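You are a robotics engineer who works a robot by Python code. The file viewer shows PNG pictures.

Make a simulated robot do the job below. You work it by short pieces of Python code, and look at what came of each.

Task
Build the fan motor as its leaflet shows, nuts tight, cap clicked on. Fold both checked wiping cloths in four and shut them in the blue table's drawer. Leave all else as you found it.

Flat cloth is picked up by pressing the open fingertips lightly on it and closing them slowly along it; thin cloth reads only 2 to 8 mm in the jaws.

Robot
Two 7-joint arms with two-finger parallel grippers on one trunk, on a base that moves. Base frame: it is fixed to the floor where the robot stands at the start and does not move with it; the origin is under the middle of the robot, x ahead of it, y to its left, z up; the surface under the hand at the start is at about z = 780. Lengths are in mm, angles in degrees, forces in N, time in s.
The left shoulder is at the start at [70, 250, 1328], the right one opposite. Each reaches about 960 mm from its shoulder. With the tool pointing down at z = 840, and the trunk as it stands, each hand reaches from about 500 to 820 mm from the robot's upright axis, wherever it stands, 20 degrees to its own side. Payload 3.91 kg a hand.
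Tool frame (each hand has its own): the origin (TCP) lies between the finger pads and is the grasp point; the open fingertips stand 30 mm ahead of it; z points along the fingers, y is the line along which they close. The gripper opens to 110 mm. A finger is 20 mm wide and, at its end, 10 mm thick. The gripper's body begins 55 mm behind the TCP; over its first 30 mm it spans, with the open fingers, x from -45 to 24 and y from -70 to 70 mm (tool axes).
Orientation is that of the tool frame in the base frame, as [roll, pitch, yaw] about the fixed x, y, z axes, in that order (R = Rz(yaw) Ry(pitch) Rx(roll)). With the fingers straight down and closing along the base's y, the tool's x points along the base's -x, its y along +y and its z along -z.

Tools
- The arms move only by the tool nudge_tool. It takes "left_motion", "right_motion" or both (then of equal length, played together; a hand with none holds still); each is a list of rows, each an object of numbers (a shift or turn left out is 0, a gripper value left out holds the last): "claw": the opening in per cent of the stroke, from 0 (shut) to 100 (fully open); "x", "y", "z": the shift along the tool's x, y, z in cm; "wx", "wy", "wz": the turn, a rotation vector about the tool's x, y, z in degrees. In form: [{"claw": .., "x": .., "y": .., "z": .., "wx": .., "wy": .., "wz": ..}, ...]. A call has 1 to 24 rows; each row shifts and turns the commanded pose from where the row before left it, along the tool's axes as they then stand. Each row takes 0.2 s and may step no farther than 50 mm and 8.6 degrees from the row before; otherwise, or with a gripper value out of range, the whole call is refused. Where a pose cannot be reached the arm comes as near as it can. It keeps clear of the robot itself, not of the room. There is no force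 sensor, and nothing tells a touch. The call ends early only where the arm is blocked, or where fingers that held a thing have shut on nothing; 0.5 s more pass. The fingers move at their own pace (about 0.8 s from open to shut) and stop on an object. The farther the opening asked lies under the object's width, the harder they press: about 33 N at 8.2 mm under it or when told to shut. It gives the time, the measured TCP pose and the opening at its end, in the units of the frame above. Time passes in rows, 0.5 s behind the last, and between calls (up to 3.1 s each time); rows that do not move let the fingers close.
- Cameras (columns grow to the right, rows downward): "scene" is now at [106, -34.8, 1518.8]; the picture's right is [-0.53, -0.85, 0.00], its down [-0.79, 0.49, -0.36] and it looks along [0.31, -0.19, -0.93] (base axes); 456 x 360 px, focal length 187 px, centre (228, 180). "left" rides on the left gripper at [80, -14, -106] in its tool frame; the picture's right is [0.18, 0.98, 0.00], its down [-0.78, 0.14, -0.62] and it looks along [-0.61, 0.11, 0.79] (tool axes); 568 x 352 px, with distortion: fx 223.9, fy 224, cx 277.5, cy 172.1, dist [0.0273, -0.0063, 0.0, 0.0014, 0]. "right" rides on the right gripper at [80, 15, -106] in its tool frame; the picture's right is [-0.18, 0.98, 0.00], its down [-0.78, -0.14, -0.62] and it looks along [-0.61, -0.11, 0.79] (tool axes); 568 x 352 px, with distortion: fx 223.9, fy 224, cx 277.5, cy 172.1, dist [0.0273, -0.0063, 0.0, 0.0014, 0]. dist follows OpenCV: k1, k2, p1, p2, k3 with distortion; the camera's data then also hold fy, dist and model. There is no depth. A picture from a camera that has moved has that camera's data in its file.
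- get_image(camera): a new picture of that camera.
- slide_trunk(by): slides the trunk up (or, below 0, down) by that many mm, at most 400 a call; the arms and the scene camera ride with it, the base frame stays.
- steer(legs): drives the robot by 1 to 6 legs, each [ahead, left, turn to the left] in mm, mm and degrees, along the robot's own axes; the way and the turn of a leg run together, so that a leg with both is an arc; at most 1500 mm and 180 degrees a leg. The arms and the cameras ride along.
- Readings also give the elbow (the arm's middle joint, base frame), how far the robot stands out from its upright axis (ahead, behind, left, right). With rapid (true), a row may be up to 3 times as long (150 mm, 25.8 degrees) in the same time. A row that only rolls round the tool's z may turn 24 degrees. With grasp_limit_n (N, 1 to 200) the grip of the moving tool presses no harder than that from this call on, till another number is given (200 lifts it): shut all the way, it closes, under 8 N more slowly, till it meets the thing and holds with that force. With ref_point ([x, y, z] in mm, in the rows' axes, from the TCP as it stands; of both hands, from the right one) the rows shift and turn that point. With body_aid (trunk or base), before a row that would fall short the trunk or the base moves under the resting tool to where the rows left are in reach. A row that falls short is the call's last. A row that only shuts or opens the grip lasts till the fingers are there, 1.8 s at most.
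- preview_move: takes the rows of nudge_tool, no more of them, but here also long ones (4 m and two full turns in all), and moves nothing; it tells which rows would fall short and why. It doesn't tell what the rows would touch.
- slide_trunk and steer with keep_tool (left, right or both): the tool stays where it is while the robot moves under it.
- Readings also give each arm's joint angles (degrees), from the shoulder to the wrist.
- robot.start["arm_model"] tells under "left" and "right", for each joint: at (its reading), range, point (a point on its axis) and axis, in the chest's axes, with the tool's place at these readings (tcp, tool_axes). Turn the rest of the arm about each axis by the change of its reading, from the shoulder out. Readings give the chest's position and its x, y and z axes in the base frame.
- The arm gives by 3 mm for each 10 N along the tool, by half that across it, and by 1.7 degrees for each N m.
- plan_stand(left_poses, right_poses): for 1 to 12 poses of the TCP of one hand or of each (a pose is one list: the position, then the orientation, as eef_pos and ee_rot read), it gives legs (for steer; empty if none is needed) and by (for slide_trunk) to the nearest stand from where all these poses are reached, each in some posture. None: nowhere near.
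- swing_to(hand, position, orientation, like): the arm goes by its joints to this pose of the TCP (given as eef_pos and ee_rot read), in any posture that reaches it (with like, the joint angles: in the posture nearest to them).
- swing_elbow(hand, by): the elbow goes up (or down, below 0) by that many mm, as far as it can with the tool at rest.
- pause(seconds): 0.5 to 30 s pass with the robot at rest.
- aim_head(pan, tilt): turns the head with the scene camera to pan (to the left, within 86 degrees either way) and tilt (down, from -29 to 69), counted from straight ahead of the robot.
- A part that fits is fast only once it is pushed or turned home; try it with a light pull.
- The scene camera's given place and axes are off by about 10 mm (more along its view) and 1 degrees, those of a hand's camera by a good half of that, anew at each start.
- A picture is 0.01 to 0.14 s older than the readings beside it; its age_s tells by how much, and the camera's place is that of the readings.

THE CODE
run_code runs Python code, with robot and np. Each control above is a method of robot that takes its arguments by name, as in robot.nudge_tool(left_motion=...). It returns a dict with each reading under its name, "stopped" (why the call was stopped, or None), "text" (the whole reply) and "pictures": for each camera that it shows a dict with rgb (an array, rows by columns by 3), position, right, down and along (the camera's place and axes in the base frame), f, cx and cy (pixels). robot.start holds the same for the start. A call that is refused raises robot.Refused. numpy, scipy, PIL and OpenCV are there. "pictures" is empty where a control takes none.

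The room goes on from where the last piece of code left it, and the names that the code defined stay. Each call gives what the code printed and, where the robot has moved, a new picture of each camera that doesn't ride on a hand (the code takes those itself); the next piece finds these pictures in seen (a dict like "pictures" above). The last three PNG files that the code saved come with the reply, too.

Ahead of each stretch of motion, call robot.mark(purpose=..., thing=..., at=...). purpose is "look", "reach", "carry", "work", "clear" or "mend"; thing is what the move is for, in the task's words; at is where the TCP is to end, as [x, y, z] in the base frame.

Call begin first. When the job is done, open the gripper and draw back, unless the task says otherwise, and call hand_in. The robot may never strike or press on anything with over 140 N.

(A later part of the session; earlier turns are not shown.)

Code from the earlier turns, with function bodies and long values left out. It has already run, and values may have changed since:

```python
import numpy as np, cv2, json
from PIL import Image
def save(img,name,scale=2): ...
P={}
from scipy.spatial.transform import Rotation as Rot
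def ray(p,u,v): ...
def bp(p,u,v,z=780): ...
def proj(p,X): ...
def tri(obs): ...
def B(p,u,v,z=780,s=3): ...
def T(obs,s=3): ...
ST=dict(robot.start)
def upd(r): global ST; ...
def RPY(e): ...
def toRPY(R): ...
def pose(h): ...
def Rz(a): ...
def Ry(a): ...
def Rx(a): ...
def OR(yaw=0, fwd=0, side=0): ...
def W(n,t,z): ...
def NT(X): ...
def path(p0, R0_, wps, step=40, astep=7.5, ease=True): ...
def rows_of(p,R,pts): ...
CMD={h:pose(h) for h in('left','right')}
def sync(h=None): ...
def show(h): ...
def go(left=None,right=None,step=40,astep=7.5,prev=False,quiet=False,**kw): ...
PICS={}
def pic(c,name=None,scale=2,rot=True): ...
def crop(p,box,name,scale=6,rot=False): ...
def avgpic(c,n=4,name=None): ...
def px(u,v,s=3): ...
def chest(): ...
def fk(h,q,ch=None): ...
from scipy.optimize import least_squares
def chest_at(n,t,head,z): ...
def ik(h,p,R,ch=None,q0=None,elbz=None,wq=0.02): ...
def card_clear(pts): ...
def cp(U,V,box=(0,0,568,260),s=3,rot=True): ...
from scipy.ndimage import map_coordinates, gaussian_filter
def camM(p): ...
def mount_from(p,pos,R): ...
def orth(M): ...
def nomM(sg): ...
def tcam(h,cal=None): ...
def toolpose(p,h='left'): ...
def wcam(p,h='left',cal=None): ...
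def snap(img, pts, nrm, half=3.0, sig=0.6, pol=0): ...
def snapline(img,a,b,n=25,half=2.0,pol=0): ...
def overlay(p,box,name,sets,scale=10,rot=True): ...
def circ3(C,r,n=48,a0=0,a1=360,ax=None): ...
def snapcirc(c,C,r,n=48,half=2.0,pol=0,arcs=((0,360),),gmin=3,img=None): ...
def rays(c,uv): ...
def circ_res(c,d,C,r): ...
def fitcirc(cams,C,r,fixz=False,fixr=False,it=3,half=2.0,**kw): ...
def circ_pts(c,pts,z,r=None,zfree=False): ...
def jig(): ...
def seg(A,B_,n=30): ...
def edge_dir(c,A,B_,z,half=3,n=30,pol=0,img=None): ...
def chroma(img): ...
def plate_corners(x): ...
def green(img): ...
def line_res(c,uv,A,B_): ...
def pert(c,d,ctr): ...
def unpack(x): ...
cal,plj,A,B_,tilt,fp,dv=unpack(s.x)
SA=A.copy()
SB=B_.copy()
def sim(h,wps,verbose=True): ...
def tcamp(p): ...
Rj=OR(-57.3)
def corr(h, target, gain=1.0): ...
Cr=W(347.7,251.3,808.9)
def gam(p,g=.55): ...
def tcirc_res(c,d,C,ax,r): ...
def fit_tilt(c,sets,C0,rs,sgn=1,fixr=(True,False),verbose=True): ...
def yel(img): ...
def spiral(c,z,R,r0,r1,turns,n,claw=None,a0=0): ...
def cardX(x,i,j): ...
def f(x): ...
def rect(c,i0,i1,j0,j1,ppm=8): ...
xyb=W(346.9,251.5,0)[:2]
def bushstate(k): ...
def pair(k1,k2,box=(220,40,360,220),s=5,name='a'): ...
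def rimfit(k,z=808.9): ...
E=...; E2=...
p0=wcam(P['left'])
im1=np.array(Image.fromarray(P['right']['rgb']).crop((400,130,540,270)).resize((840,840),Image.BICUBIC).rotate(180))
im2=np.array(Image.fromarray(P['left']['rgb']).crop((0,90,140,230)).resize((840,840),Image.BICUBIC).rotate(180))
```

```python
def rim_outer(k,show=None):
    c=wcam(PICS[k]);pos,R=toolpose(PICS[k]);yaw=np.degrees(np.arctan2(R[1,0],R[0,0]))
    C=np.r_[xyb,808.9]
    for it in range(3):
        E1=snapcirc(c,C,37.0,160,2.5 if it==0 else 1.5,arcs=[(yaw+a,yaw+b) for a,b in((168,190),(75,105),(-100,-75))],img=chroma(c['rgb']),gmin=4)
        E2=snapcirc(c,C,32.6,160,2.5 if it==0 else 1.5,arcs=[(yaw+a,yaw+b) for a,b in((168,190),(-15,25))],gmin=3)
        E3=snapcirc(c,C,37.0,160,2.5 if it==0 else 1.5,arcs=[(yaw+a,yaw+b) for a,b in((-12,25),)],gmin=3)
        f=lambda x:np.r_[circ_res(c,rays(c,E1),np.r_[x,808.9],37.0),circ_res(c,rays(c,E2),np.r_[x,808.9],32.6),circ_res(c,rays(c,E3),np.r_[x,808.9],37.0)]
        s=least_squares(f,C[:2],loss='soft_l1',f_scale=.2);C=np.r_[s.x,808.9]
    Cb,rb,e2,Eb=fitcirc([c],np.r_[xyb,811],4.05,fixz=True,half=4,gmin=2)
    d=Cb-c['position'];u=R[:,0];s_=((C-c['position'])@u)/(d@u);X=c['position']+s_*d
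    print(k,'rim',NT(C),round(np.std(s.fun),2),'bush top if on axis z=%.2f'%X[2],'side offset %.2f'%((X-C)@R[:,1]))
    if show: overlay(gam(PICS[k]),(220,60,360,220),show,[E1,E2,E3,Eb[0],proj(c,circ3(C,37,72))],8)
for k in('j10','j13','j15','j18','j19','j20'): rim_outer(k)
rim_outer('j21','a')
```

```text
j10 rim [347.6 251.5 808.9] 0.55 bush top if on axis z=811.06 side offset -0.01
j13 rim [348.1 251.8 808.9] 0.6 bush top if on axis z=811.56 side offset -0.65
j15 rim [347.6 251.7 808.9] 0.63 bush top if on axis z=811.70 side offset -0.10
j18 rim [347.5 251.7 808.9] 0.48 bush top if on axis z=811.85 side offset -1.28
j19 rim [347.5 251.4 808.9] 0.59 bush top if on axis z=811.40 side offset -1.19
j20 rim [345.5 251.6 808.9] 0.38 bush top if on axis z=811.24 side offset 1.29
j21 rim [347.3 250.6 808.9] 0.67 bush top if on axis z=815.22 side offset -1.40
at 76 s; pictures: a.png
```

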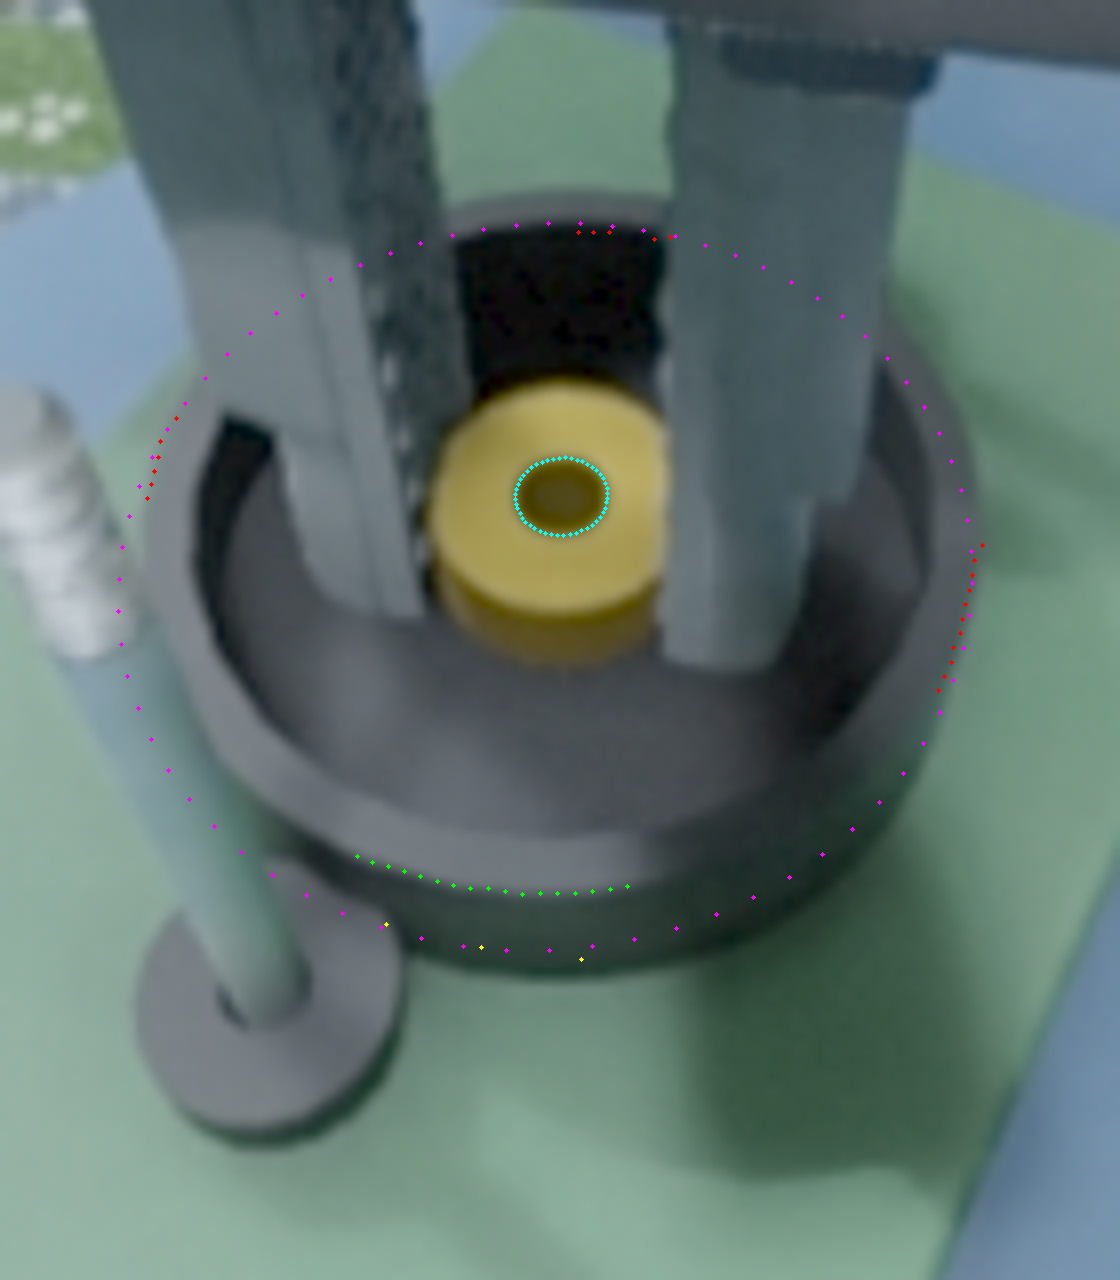

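```python
b21=(220,60,360,220);c=wcam(PICS['j21']);pos,R=toolpose(PICS['j21'])
o_=[cp(*q,b21,8) for q in[(560,190),(146,560),(981,520),(550,892),(357,857),(628,886),(940,385),(183,400)]]
i_=[cp(*q,b21,8) for q in[(560,232),(193,560),(936,520),(540,835),(820,745),(280,740)]]
for pts,r in((o_,37.0),(i_,32.6)):
    x,res=circ_pts(c,pts,808.9,r,True);print(NT(x[:3]),x[3],res,(R.T@(x[:3]-pos)).round(2))
    x,res=circ_pts(c,pts,808.9,r);print(NT(x[:3]),x[3],res,(R.T@(x[:3]-pos)).round(2));C=x[:3]
    Cb,rb,e2,Eb=fitcirc([c],np.r_[xyb,811],4.05,fixz=True,half=4,gmin=2)
    d=Cb-c['position'];u=R[:,0];s_=((C-c['position'])@u)/(d@u);X=c['position']+s_*d;print('bush z if on axis',X[2],(X-C)@R[:,1])
C4=plate_corners(plj)
overlay(gam(PICS['j21']),(120,0,460,240),'a',[proj(c,np.concatenate([seg(C4[k],C4[(k+1)%4]) for k in range(4)])),proj(c,circ3(SB,3)),proj(c,circ3(np.r_[SB[:2],796.5],3)),proj(c,circ3(Cr,37))],4)
```

```text
[344.9 254.6 808.8] 37.0 [ 0.3 -0.4  0.1 -0.1  0.4 -0.1 -0.2  0.1] [-1.93  0.09 23.46]
[344.9 254.6 808.9] 37.0 [ 0.2 -0.5  0.  -0.1  0.4 -0.1 -0.3  0.1] [-1.88  0.09 23.38]
bush z if on axis 808.2138439649194 0.32055313841751104
[344.8 254.7 808. ] 32.6 [-0.7  0.5  0.8 -0.8 -0.2  0.3] [-2.06  0.07 24.3 ]
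[345.2 254.4 808.9] 32.6 [-1.2  0.2  0.5 -0.9 -0.3  0.2] [-1.62 -0.06 23.38]
bush z if on axis 808.6174149746543 0.3987115696769753
at 76 s; pictures: a.png
```

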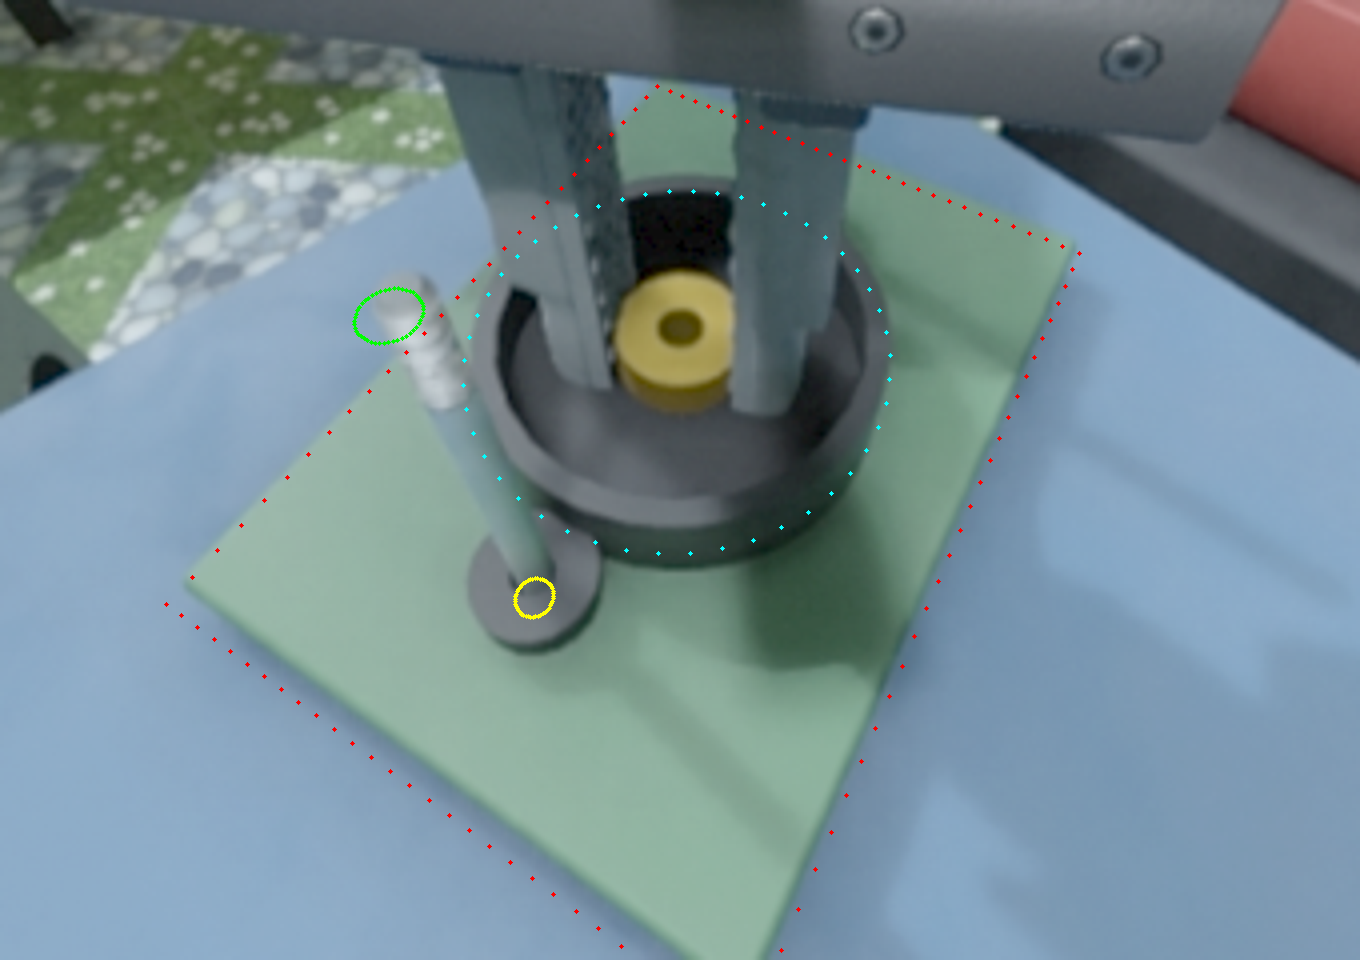

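```python
xyc=pose('left')[0][:2]*.5+xyb*.5
go(left=[(np.r_[xyc,826.5],OR(-57.3-160),0,1.5)])
p=avgpic('left',3,'j22');bushstate('j22')
pair('j21','j22')
```

```text
left pos [266.9 334.8 830.8] NT [345.8 252.5 830.8] rpy [-179.9, 0.1, -37.3] w 20.5 | meas-cmd [-0.8  0.2  4.3] [ 0.1  0.  -0. ] q [47.4, 71.7, -123.9, 118.2, 21.7, -43.1, -128.1] elb [255.0, 573.0, 1305.2]
j22 [345.8 252.9 830.6] px [[289.41 157.69]] [346.8 252.2 811.5] 3.992
at 78 s; pictures: scene, a.png
```

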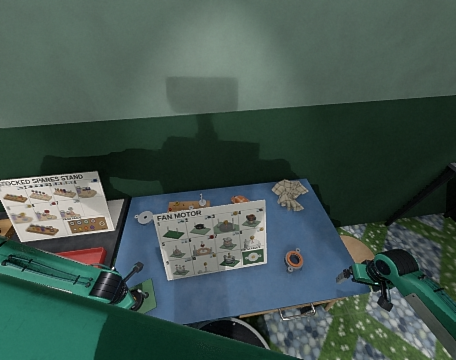

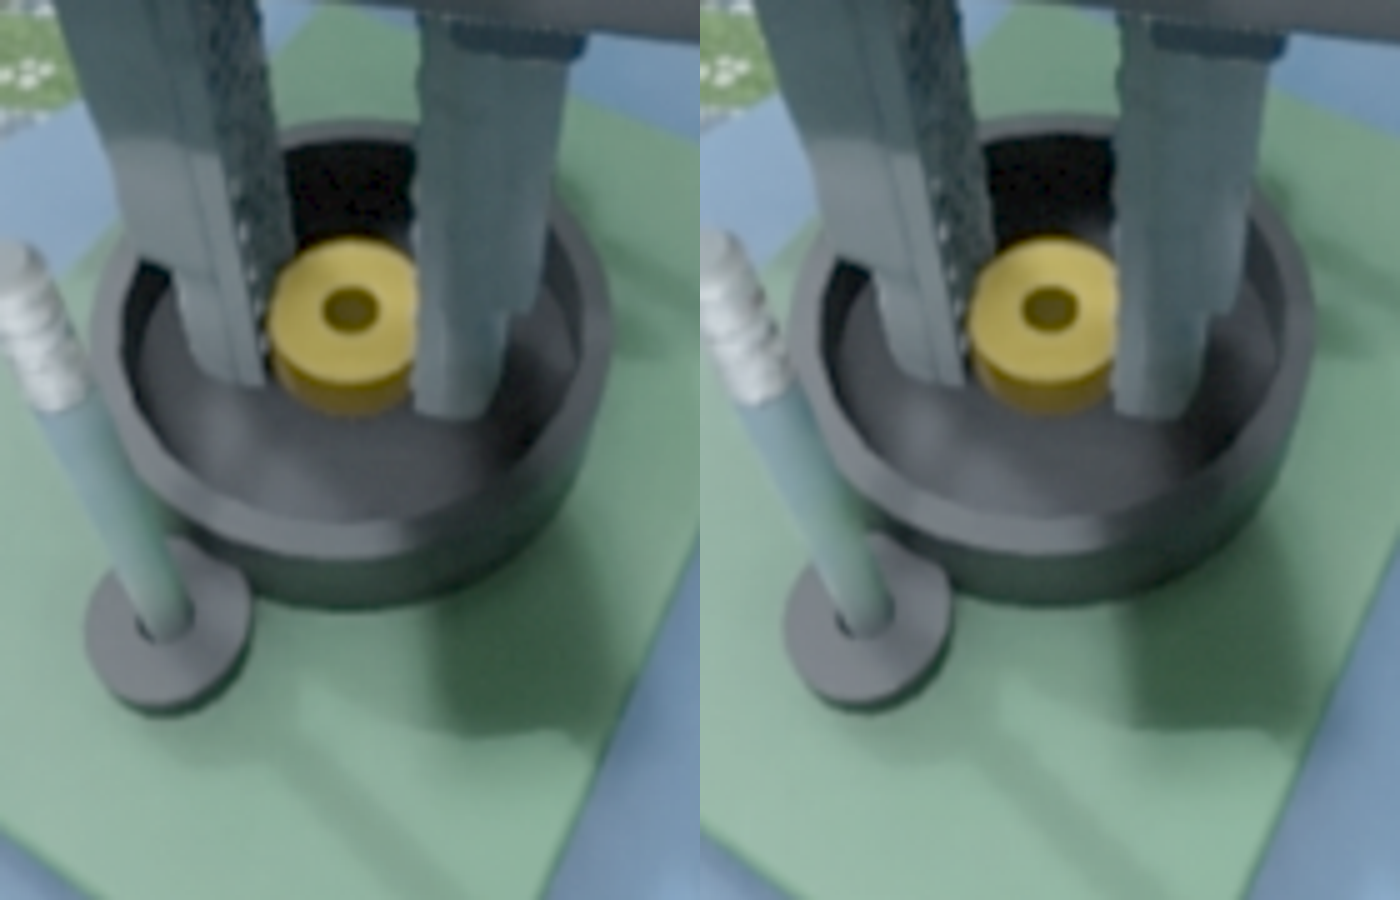

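```python
go(left=[(np.r_[xyb,826.5],OR(-57.3-90),0)],astep=8)
p=avgpic('left',3,'j23');bushstate('j23')
```

```text
left pos [266.9 334.1 828.8] NT [345.6 251.8 828.8] rpy [179.9, 0.2, 31.7] w 20.5 | meas-cmd [-1.3 -0.   2.3] [-0.2  0.1 -1. ] q [33.2, 73.5, -107.3, 117.9, 24.0, -44.5, -65.8] elb [226.0, 579.0, 1295.0]
j23 [345.4 252.3 828.5] px [[289.45 157.48]] [347.8 253.7 811.5] 3.677
at 80 s; pictures: scene
```

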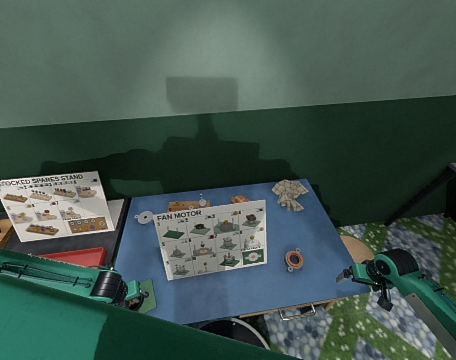

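```python
robot.mark(purpose='clear',thing='first brass bush',at=list(np.r_[xyb,925]))
go(left=[(np.r_[xyb,828.5],OR(-57.3-91),30),(np.r_[xyb,829],OR(-57.3-91),34),(np.r_[xyb,860],OR(-57.3-80),34,20)])
p=avgpic('left',3,'j24')
go(left=[(np.r_[xyb,925],Rj,70,30)],astep=8.4)
p=avgpic('left',3,'j25')
c1,c2=wcam(PICS['j24']),wcam(PICS['j25'])
C,r,e,E=fitcirc([c1,c2],np.r_[xyb,805],4.05,half=3,gmin=2);print('bush',NT(C),r,e)
C,r,e,E=fitcirc([c1,c2],np.r_[xyb,808.9],32.6,half=3,pol=1);print('rim',NT(C),r,e)
pair('j24','j25',(220,10,360,190))
overlay(gam(PICS['j25']),(200,0,380,200),'b',[proj(c2,np.concatenate([seg(C4[k],C4[(k+1)%4]) for k in range(4)])),proj(c2,circ3(SB,2)),proj(c2,circ3(SA,2))],6)
```

```text
left pos [267.  333.7 858.1] NT [345.6 251.4 858.1] rpy [179.9, 0.3, 42.5] w 33.5 | meas-cmd [-1.2 -0.4 -1.9] [-0.3  0.2 -0.2] q [32.9, 77.1, -104.8, 122.6, 25.8, -46.7, -57.3] elb [214.1, 587.9, 1315.1]
left pos [266.7 334.  923. ] NT [345.4 251.8 923. ] rpy [-179.6, -0.1, 123.1] w 69.5 | meas-cmd [-1.5 -0.1 -2. ] [-0.1  0.4  0.4] q [26.2, 84.8, -92.7, 132.2, 30.9, -51.6, 18.0] elb [185.0, 601.0, 1357.2]
bush [344.7 251.1 805. ] 3.894156674222734 0.3008368966663852
rim [345.8 251.4 808.1] 32.850973427322366 0.2804748443545408
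at 84 s; pictures: scene, a.png, b.png
```

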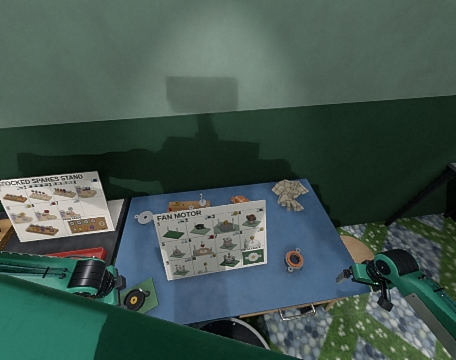

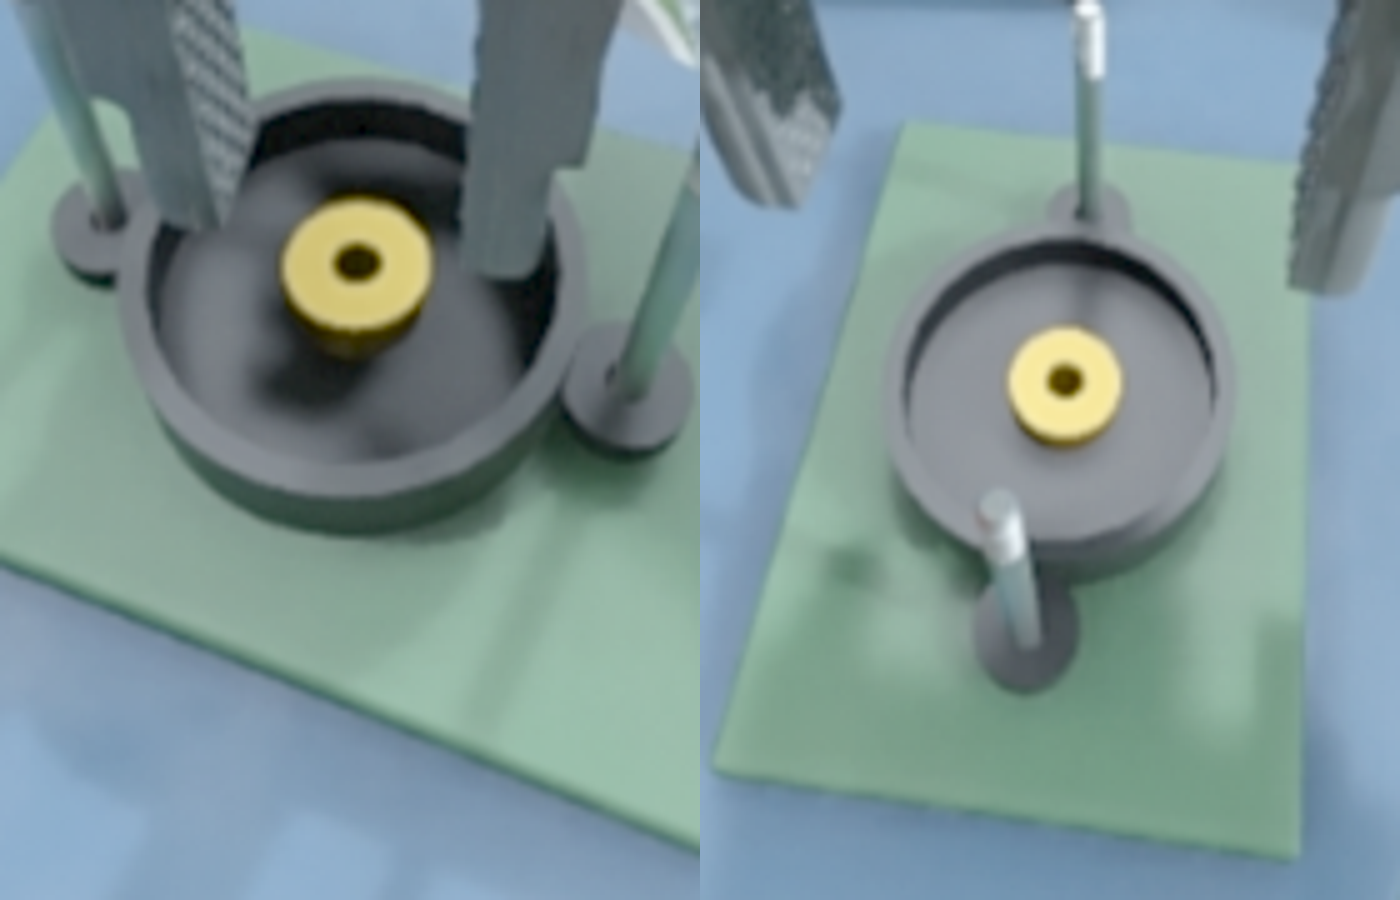

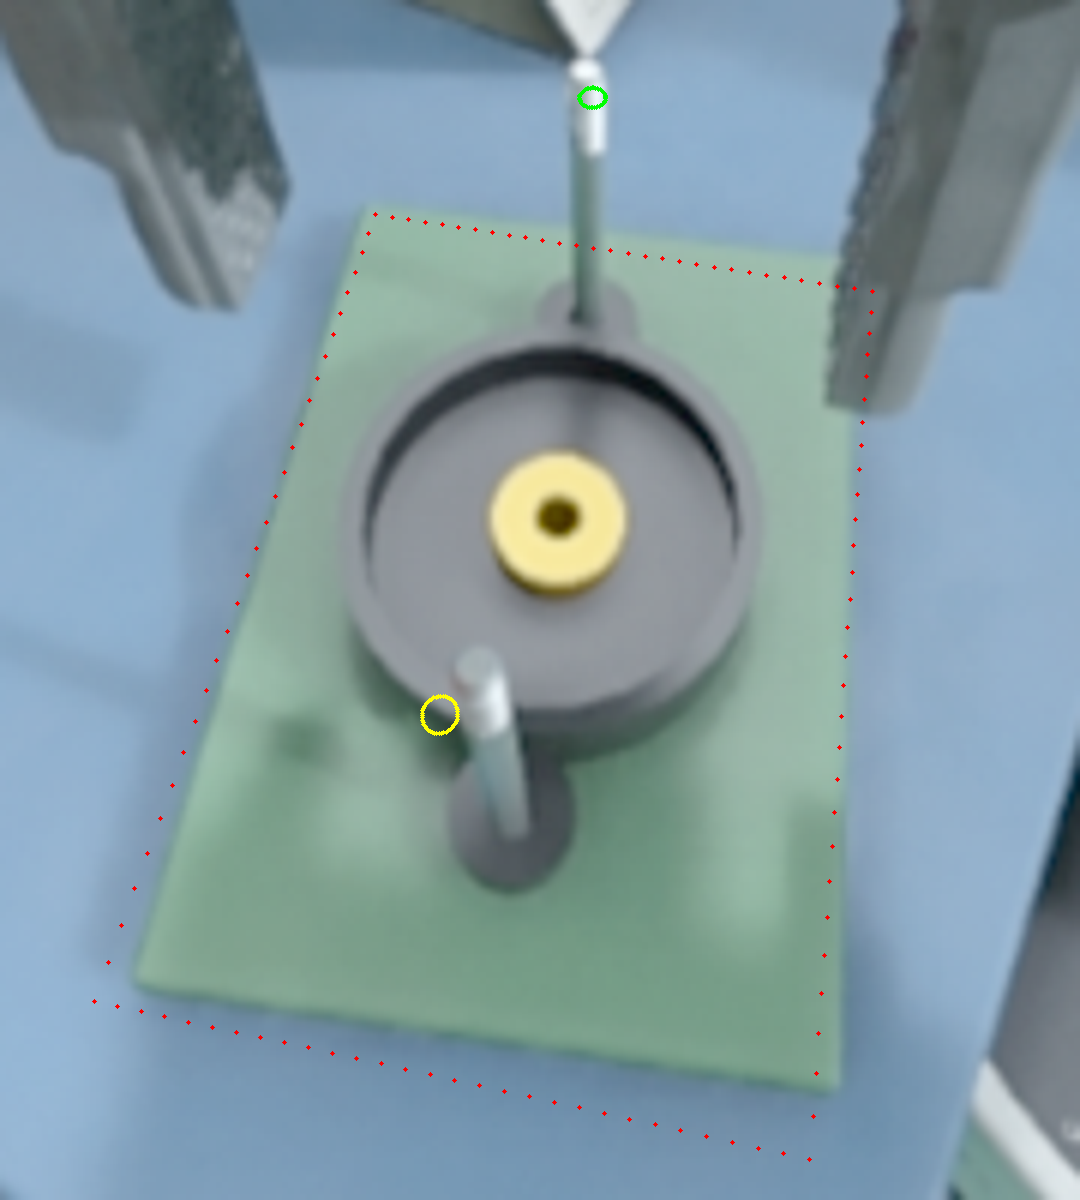

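```python
def platefit(p,pl,fixz=True,half=4,show=None):
    c=wcam(p);G=gaussian_filter(green(c['rgb']),.7);Bl=gaussian_filter(c['rgb'][...,2].astype(float),.7);im=chroma(c['rgb']);pl=np.array(pl,float)
    smp=lambda A,P_:map_coordinates(A,[P_[:,1],P_[:,0]],order=1,mode='nearest')
    for it,hf in enumerate((half*3,half*1.5,half)):
        C=plate_corners(pl);ED=[]
        for k in range(4):
            P3=seg(C[k],C[(k+1)%4],50)[2:-2];q=proj(c,P3);t=np.gradient(q,axis=0);nr=np.stack([t[:,1],-t[:,0]],1);nr/=np.linalg.norm(nr,axis=1)[:,None]
            nr*=np.sign(((q-proj(c,pl[:3]))*nr).sum(1))[:,None]
            ok=(q[:,0]>6)&(q[:,0]<560)&(q[:,1]>6)&(q[:,1]<235);q=q[ok];nr=nr[ok]
            if len(q)<3: continue
            e,g=snap(im,q,nr,hf,pol=-1)
            ok=(g>5)&(smp(G,e-3*nr)>.03)&(smp(G,e+3*nr)<-.06)&(smp(Bl,e+3*nr)>60)
            if ok.sum()>3: ED.append((k,e[ok]))
        x0=pl[:4].copy()
        def f(x):
            C=plate_corners(np.r_[x,pl[4:]])
            return np.concatenate([line_res(c,e,C[k],C[(k+1)%4]) for k,e in ED]+[(x-x0)*[.01,.01,100 if fixz else .01,.01]])
        s=least_squares(f,x0,loss='soft_l1',f_scale=.2);pl[:4]=s.x
    print('plate',NT(pl[:3]),'yaw %.2f'%pl[3],'rms %.2f'%np.std(s.fun),[(k,len(e)) for k,e in ED])
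    return pl
pl1=platefit(PICS['j25'],plj);platefit(PICS['j25'],pl1,False);platefit(PICS['j6'],plj);platefit(PICS['j24'],pl1)
c2=wcam(PICS['j25']);bz=(200,0,380,200)
print(NT(bp(c2,*cp(478,668,bz,6),874.8)),NT(bp(c2,*cp(586,72,bz,6),874.8)))
sync('left')
sc=avgpic('scene',3,'sc4');crop(sc,(275,240,315,280),'a',24)
```

```text
plate [349.6 246.9 788.5] yaw -54.21 rms 0.12 [(0, 46), (1, 35), (2, 41), (3, 46)]
plate [349.6 246.9 788.8] yaw -54.21 rms 0.12 [(0, 46), (1, 35), (2, 41), (3, 46)]
plate [348.2 251.9 788.5] yaw -57.18 rms 0.11 [(0, 36), (1, 46), (2, 42), (3, 46)]
plate [346.6 252.6 788.5] yaw -57.29 rms 0.10 [(0, 46), (1, 16), (2, 32), (3, 46)]
[332.8 289.9 874.8] [365.1 204.3 874.8]
at 84 s; pictures: a.png
```

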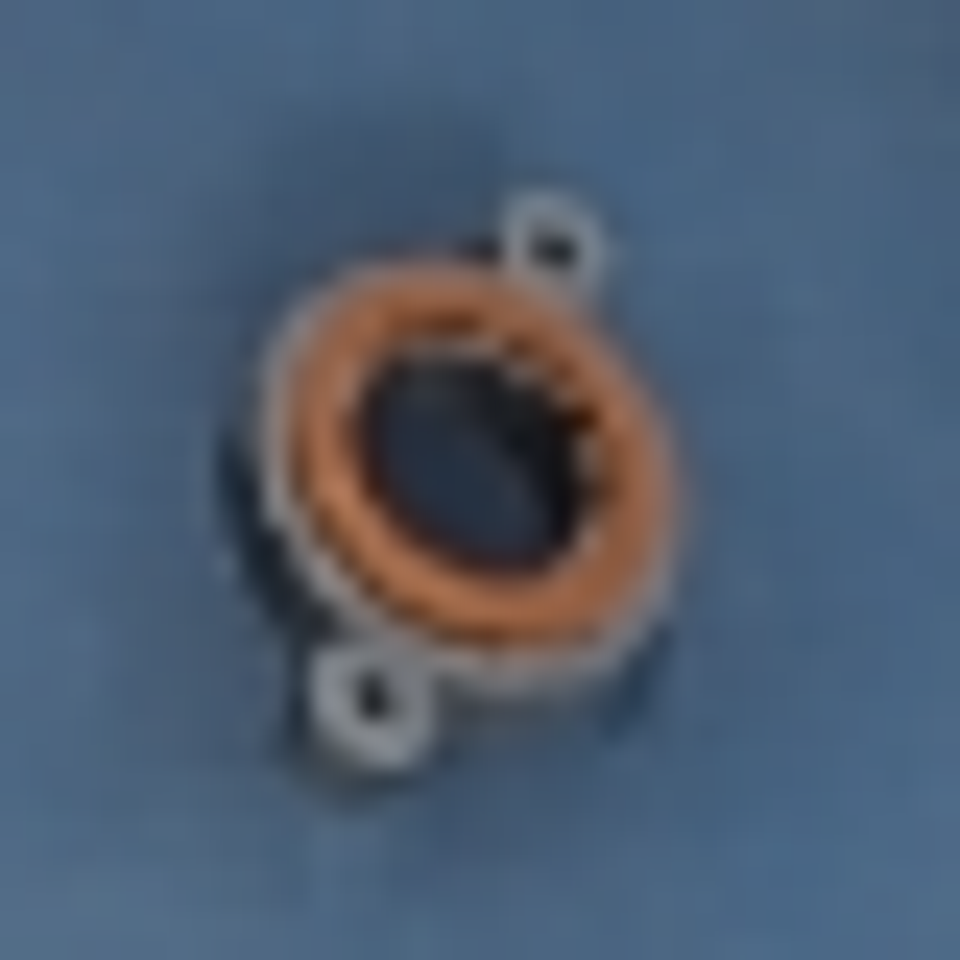

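```python
PL=pl1.copy()
bs=(275,240,315,280)
e1=bp(sc,*cp(551,245,bs,24,False),812);e2=bp(sc,*cp(373,697,bs,24,False),812);print(NT(e1),NT(e2),np.linalg.norm(e1-e2))
ms=(e1+e2)/2+W(-7,-10,0);ys=np.degrees(np.arctan2(*(e1-e2)[1::-1]));print(ys,NT(ms))
w=[(W(355,60,935),OR(-40),96),(W(375,-200,930),OR(-15),96),(np.r_[ms[:2],915]+W(-15,15,0),OR(ys),96)]
sim('left',w+[(np.r_[ms[:2],822],OR(ys),96)])
r=go(left=w+[(np.r_[ms[:2],822],OR(ys),96)],prev=True)
```

```text
[ 453.9 -426.3  812. ] [ 382.9 -364.7  812. ] 93.99753879493522
-25.618377556855823 [ 411.4 -405.5  812. ]
end q [ 42. -19. -80.  40.  41. -73.  43.] err 0.0 elbow [ 360.7  -60.5 1137.3] min card clearance 162
20 rows: left hand would fall short: row 20 (row 20: the arm would meet the robot's body; short by 11.0 mm and 0.0 degrees; the last pose is in reach with the trunk moved by -50.0 mm; with body_aid the robot looks for a place from which the rows are in reach)
at 84 s; pictures: scene
```

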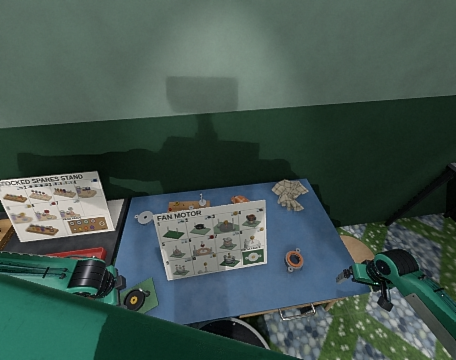

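```python
robot.mark(purpose='reach',thing='stator',at=list(np.r_[ms[:2],822]))
w=[(W(355,60,935),OR(-45),96),(W(375,-200,930),OR(-32),96),(np.r_[ms[:2],925],OR(ys),96)]
go(left=w,step=45)
p=avgpic('left',3,'s1');crop(p,(150,0,420,240),'a',5,True)
```

```text
left pos [ 500.7 -284.8  926.7] NT [ 407.8 -406.8  926.7] rpy [179.9, 0.3, 154.1] w 95.5 | meas-cmd [-3.1 -2.2  1.7] [-0.  -0.3 -0.3] q [46.9, -13.1, -78.1, 62.4, 42.7, -87.4, 51.0] elb [400.2, 73.9, 1149.0]
at 88 s; pictures: scene, a.png
```

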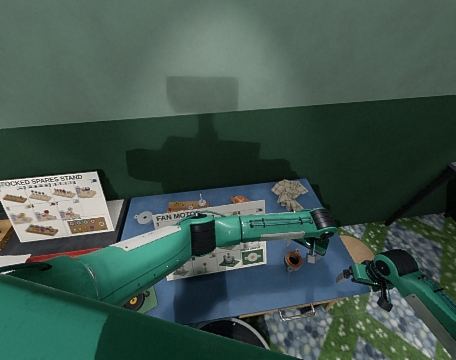

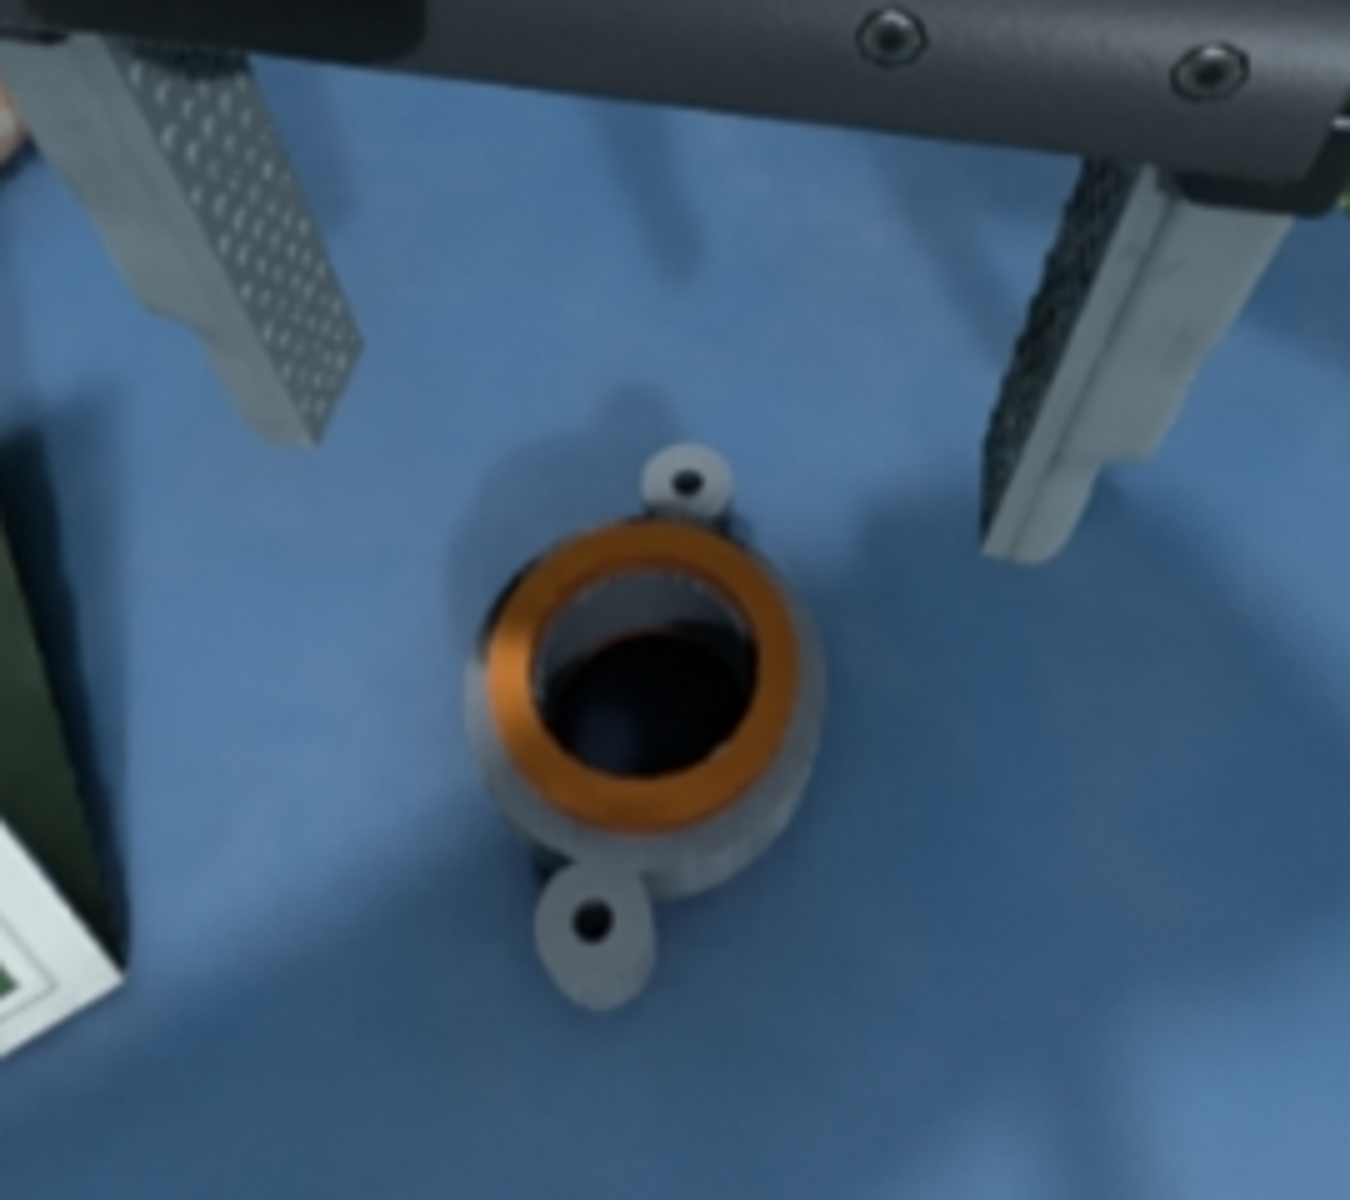

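```python
def soft_sync(h,kp=1.0,kr=0.7):
    p,R=pose(h);pc,Rc=CMD[h]
    CMD[h]=(pc+kp*(p-pc),Rot.from_rotvec(kr*Rot.from_matrix(R@Rc.T).as_rotvec()).as_matrix()@Rc)
def trunk(by,**kw):
    z0=ST['chest position'][2];old={h:pose(h)[0] for h in CMD}
    r=upd(robot.slide_trunk(by=by,**kw))
    for h in CMD:
        if not kw.get('keep_tool') in(h,'both'): CMD[h]=(CMD[h][0]+[0,0,by],CMD[h][1])
    print('trunk',ST['chest position'],r['stopped'])
soft_sync('left',1,1)
s1=wcam(PICS['s1']);bs1=(150,0,420,240)
trunk(-55);show('left')
p=avgpic('left',3,'s2');s2=wcam(p);crop(p,bs1,'a',5,True)
EA=[]
for uv in((592,920),(687,483)):
    X=bp(s1,*cp(*uv,bs1,5),812);C,r,e,E=fitcirc([s1],X,3.75,fixz=True,half=2);C,r,e,E=fitcirc([s1,s2],C,3.75,half=3);print(NT(C),r,e);EA.append(C)
print(np.linalg.norm(EA[0]-EA[1]))
```

```text
trunk [38.0, -37.8, 1353.0] None
left pos [ 500.8 -285.   871.8] NT [ 407.8 -407.   871.8] rpy [179.9, 0.3, 154.1] w 95.5 | meas-cmd [ 0.1 -0.2  0.1] [-0. -0.  0.] q [47.5, -13.0, -79.0, 62.4, 43.7, -87.0, 51.5] elb [401.9, 75.0, 1095.9]
[ 376.7 -371.8  798.9] 3.606395085832398 0.14080772944074973
[ 445.3 -433.3  807.3] 3.3766284554639068 0.09932179336734892
92.4949307049543
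at 89 s; pictures: scene, a.png
```

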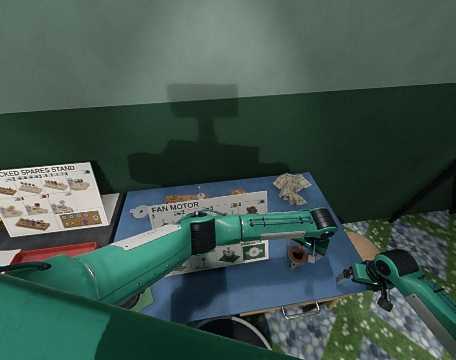

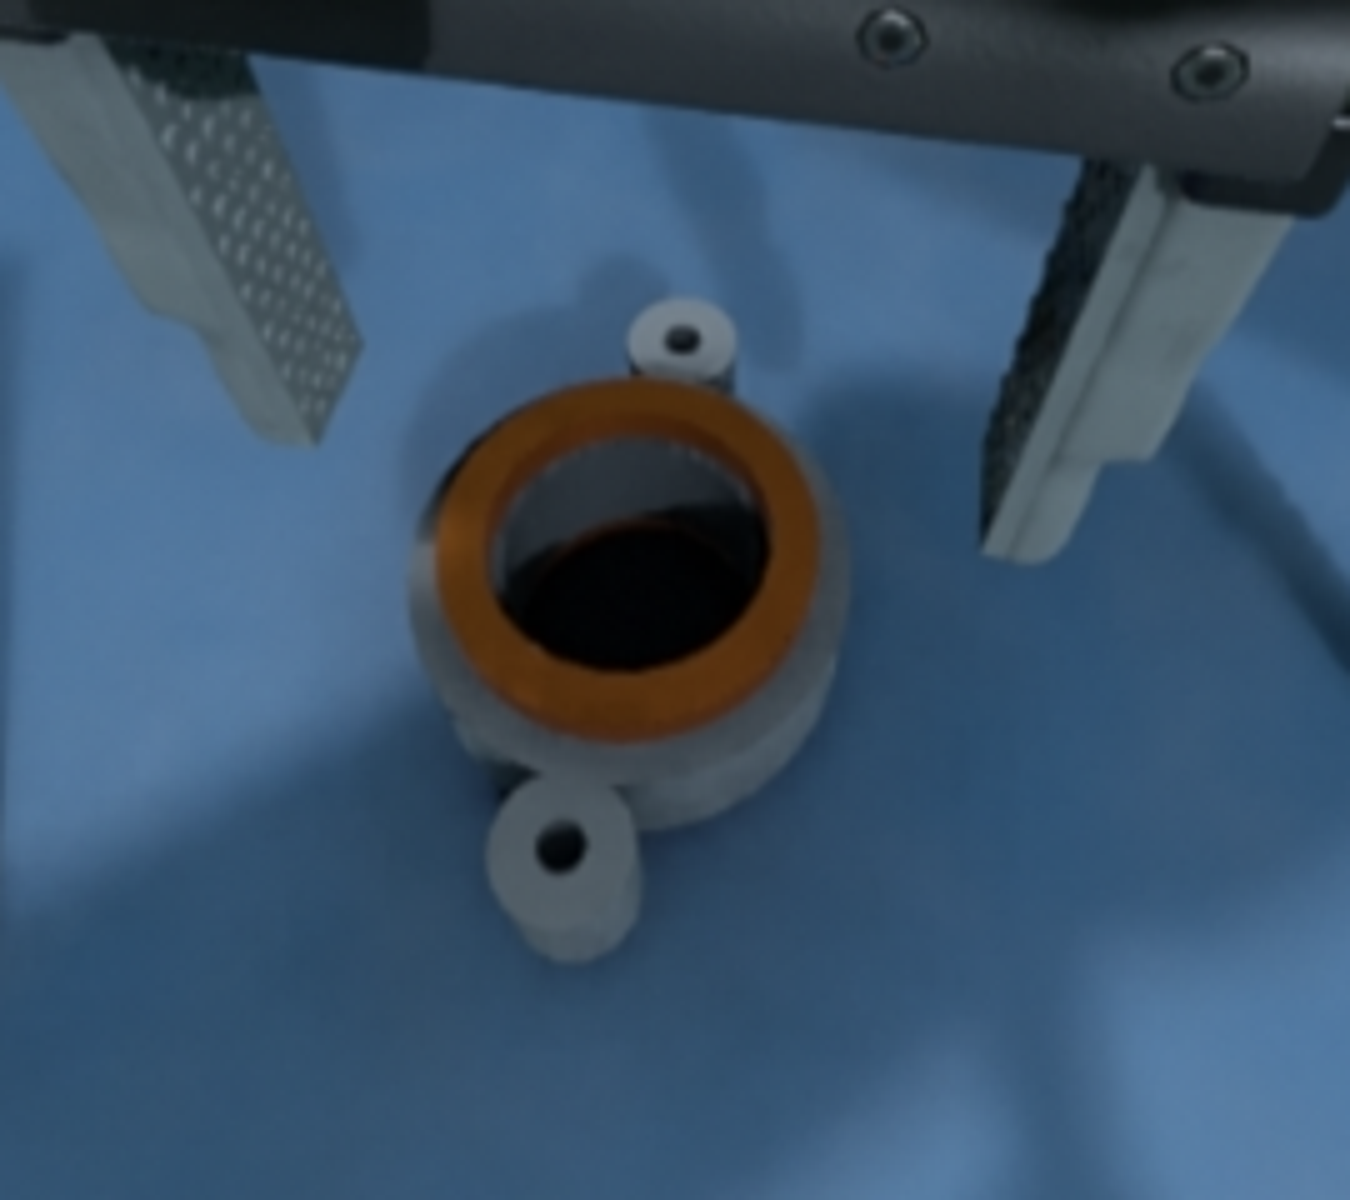

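```python
def two_holes(c,X1,X2,zs,r=3.7):
    q=[]
    for X in(X1,X2):
        C,_,_,_=fitcirc([c],X,r,fixz=True,half=2.5);q.append(proj(c,C)[0])
    from scipy.optimize import brentq
    z=brentq(lambda z:np.linalg.norm(bp(c,*q[0],z)-bp(c,*q[1],z))-92.0,*zs)
    return bp(c,*q[0],z),bp(c,*q[1],z)
e_n,e_f=two_holes(s2,EA[0],EA[1],(780,840));print(NT(e_n),NT(e_f))
ms=(e_n+e_f)/2;ys=np.degrees(np.arctan2(*(e_f-e_n)[1::-1]));print(NT(ms),ys)
Rs=OR(ys);pg=np.r_[ms[:2],ms[2]+11]
go(left=[(pg+[0,0,25],Rs,90,20),(pg,Rs,88,13)])
p=avgpic('left',3,'s3');tc=tcamp(p)
a_,b_=two_holes(tc,[46,0,11],[-46,0,11],(-10,40));print(a_,b_)
crop(p,bs1,'a',5,True)
```

```text
[ 373.4 -371.5  810.9] [ 442.8 -431.9  810.9]
[ 408.1 -401.7  810.9] -25.730011166503225
left pos [ 499.3 -279.4  821. ] NT [ 407.9 -401.2  821. ] rpy [180.0, -0.4, 154.1] w 89.5 | meas-cmd [-0.4  0.4 -0.9] [ 0.2  0.4 -0.2] q [44.6, -13.9, -80.0, 55.7, 42.2, -81.5, 48.4] elb [387.0, 69.0, 1083.2]
[45.57992274 -0.43916047  9.73888422] [-46.41947492  -0.10624966   9.73888422]
at 91 s; pictures: scene, a.png
```

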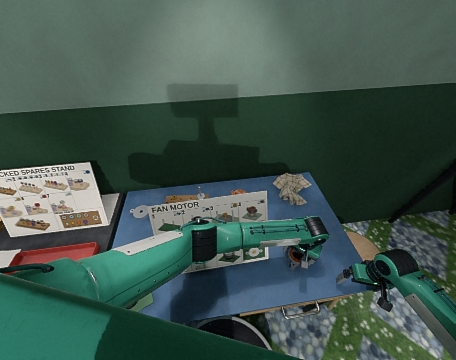

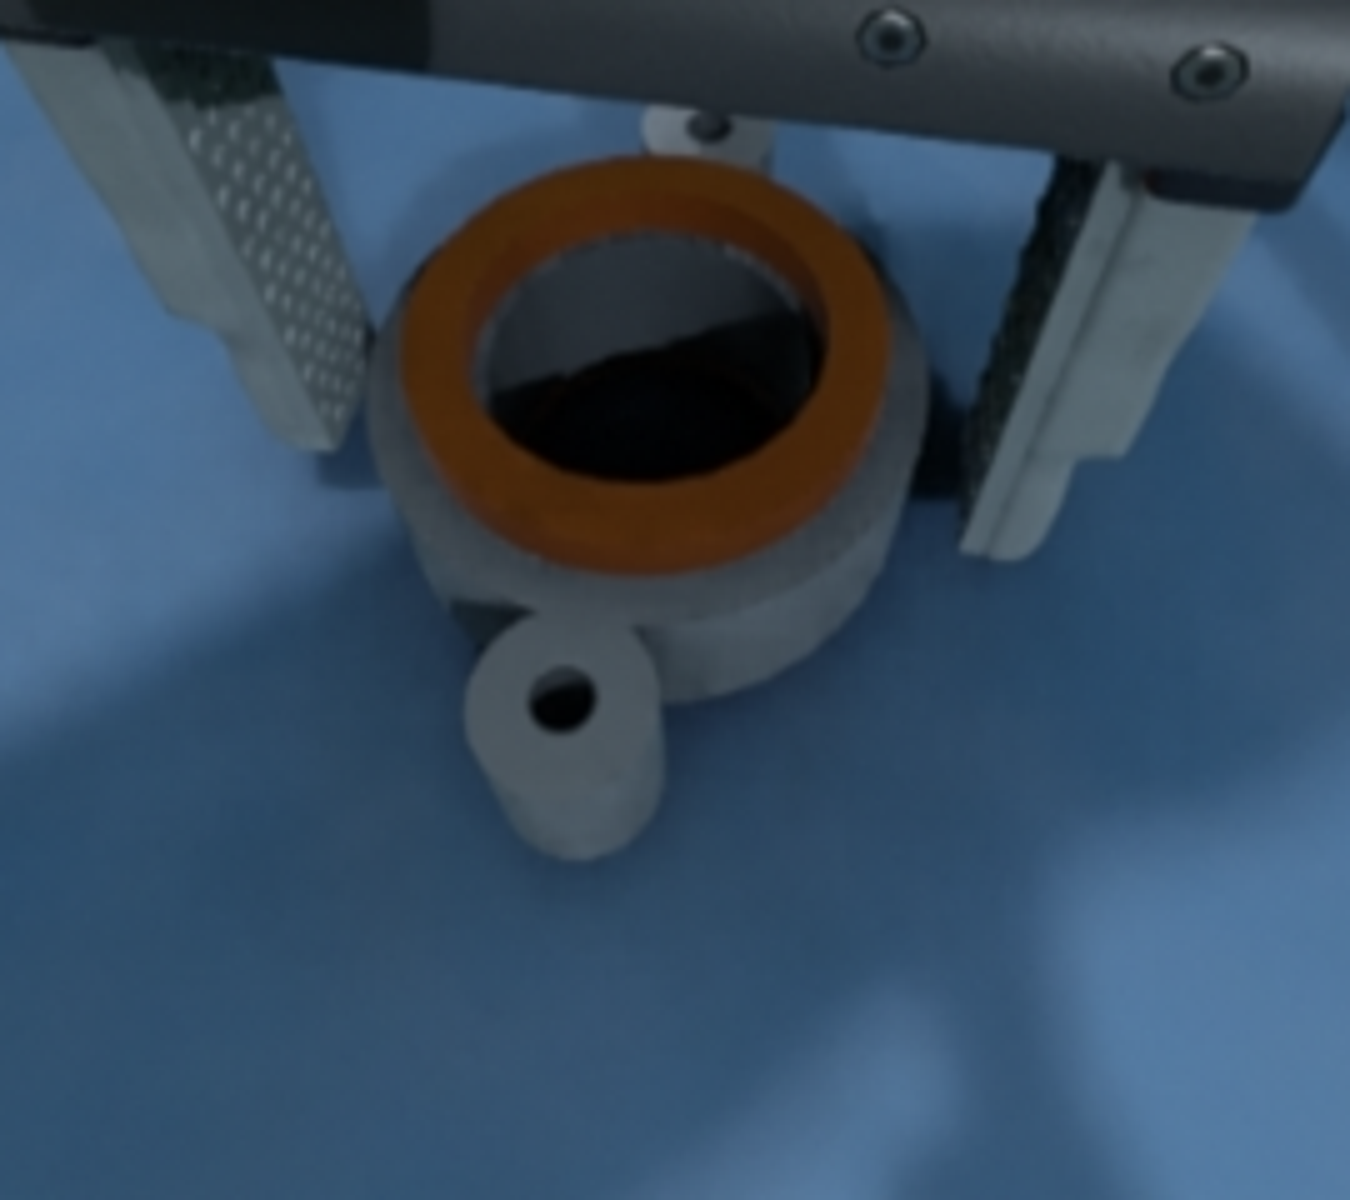

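```python
go(left=[(pg,Rs,82),(pg,Rs,76),(pg,Rs,72),(pg,Rs,0)])
robot.mark(purpose='carry',thing='stator',at=list(np.r_[PL[:2],844]))
go(left=[(pg+[0,0,15],Rs,None,8),(pg+[0,0,55],Rs,None,20)])
trunk(55);show('left')
p=avgpic('left',3,'s4');tc=tcamp(p)
a_,b_=two_holes(tc,[46,0,10],[-46,0,10],(-10,40));print(a_,b_)
def ring_fit(tc,C,z0):
    im=tc['rgb'].astype(float);o=(im[...,0]-im[...,2]);o=np.stack([o,o,o],-1)
    Ci,ri,e,Ei=fitcirc([tc],np.r_[C[:2],z0],23.5,fixz=True,half=3,img=o,arcs=((-80,80),),n=90)
    Co,ro,e,Eo=fitcirc([tc],np.r_[C[:2],z0],31,fixz=True,half=3,img=o,arcs=((95,265),),n=90)
    print(Ci,ri,Co,ro);return Ei[0],Eo[0]
Ei,Eo=ring_fit(tc,(a_+b_)/2,a_[2]-8)
overlay(p,(215,50,365,235),'a',[Ei,Eo,proj(tc,circ3(a_,3.75)),proj(tc,circ3(a_+[0,0,26],11.4)),proj(tc,circ3((a_+b_)/2+[0,0,26],37,90)),proj(tc,circ3(a_,11.4))],7)
```

```text
left pos [ 499.3 -279.8  821.4] NT [ 407.8 -401.6  821.4] rpy [179.7, 0.0, 154.1] w 73.8 | meas-cmd [-0.4  0.  -0.5] [ 0.3 -0.1 -0.2] q [44.7, -14.0, -80.2, 55.9, 41.8, -81.5, 48.8] elb [387.0, 69.0, 1083.2]
left pos [ 500.6 -279.1  876.5] NT [ 409.2 -401.3  876.5] rpy [179.7, -0.1, 154.2] w 73.8 | meas-cmd [ 0.9  0.7 -0.4] [ 0.3 -0.  -0.1] q [47.5, -12.1, -78.6, 64.1, 43.8, -88.2, 51.8] elb [404.2, 80.0, 1094.8]
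trunk [39.0, -38.4, 1408.4] None
left pos [ 499.6 -279.8  930.7] NT [ 408.1 -401.7  930.7] rpy [179.7, -0.1, 154.1] w 73.8 | meas-cmd [-0.1  0.  -1.2] [ 0.3 -0.  -0.2] q [47.4, -12.2, -78.7, 64.0, 43.7, -88.1, 51.8] elb [403.0, 80.2, 1149.8]
[45.58169746  0.34172727 10.67012352] [-46.41825303   0.43716849  10.67012352]
[0.83653483 0.13853431 2.67012352] 22.526369534446268 [0.44911994 0.16005465 2.67012352] 31.32773180678744
at 95 s; pictures: scene, a.png
```

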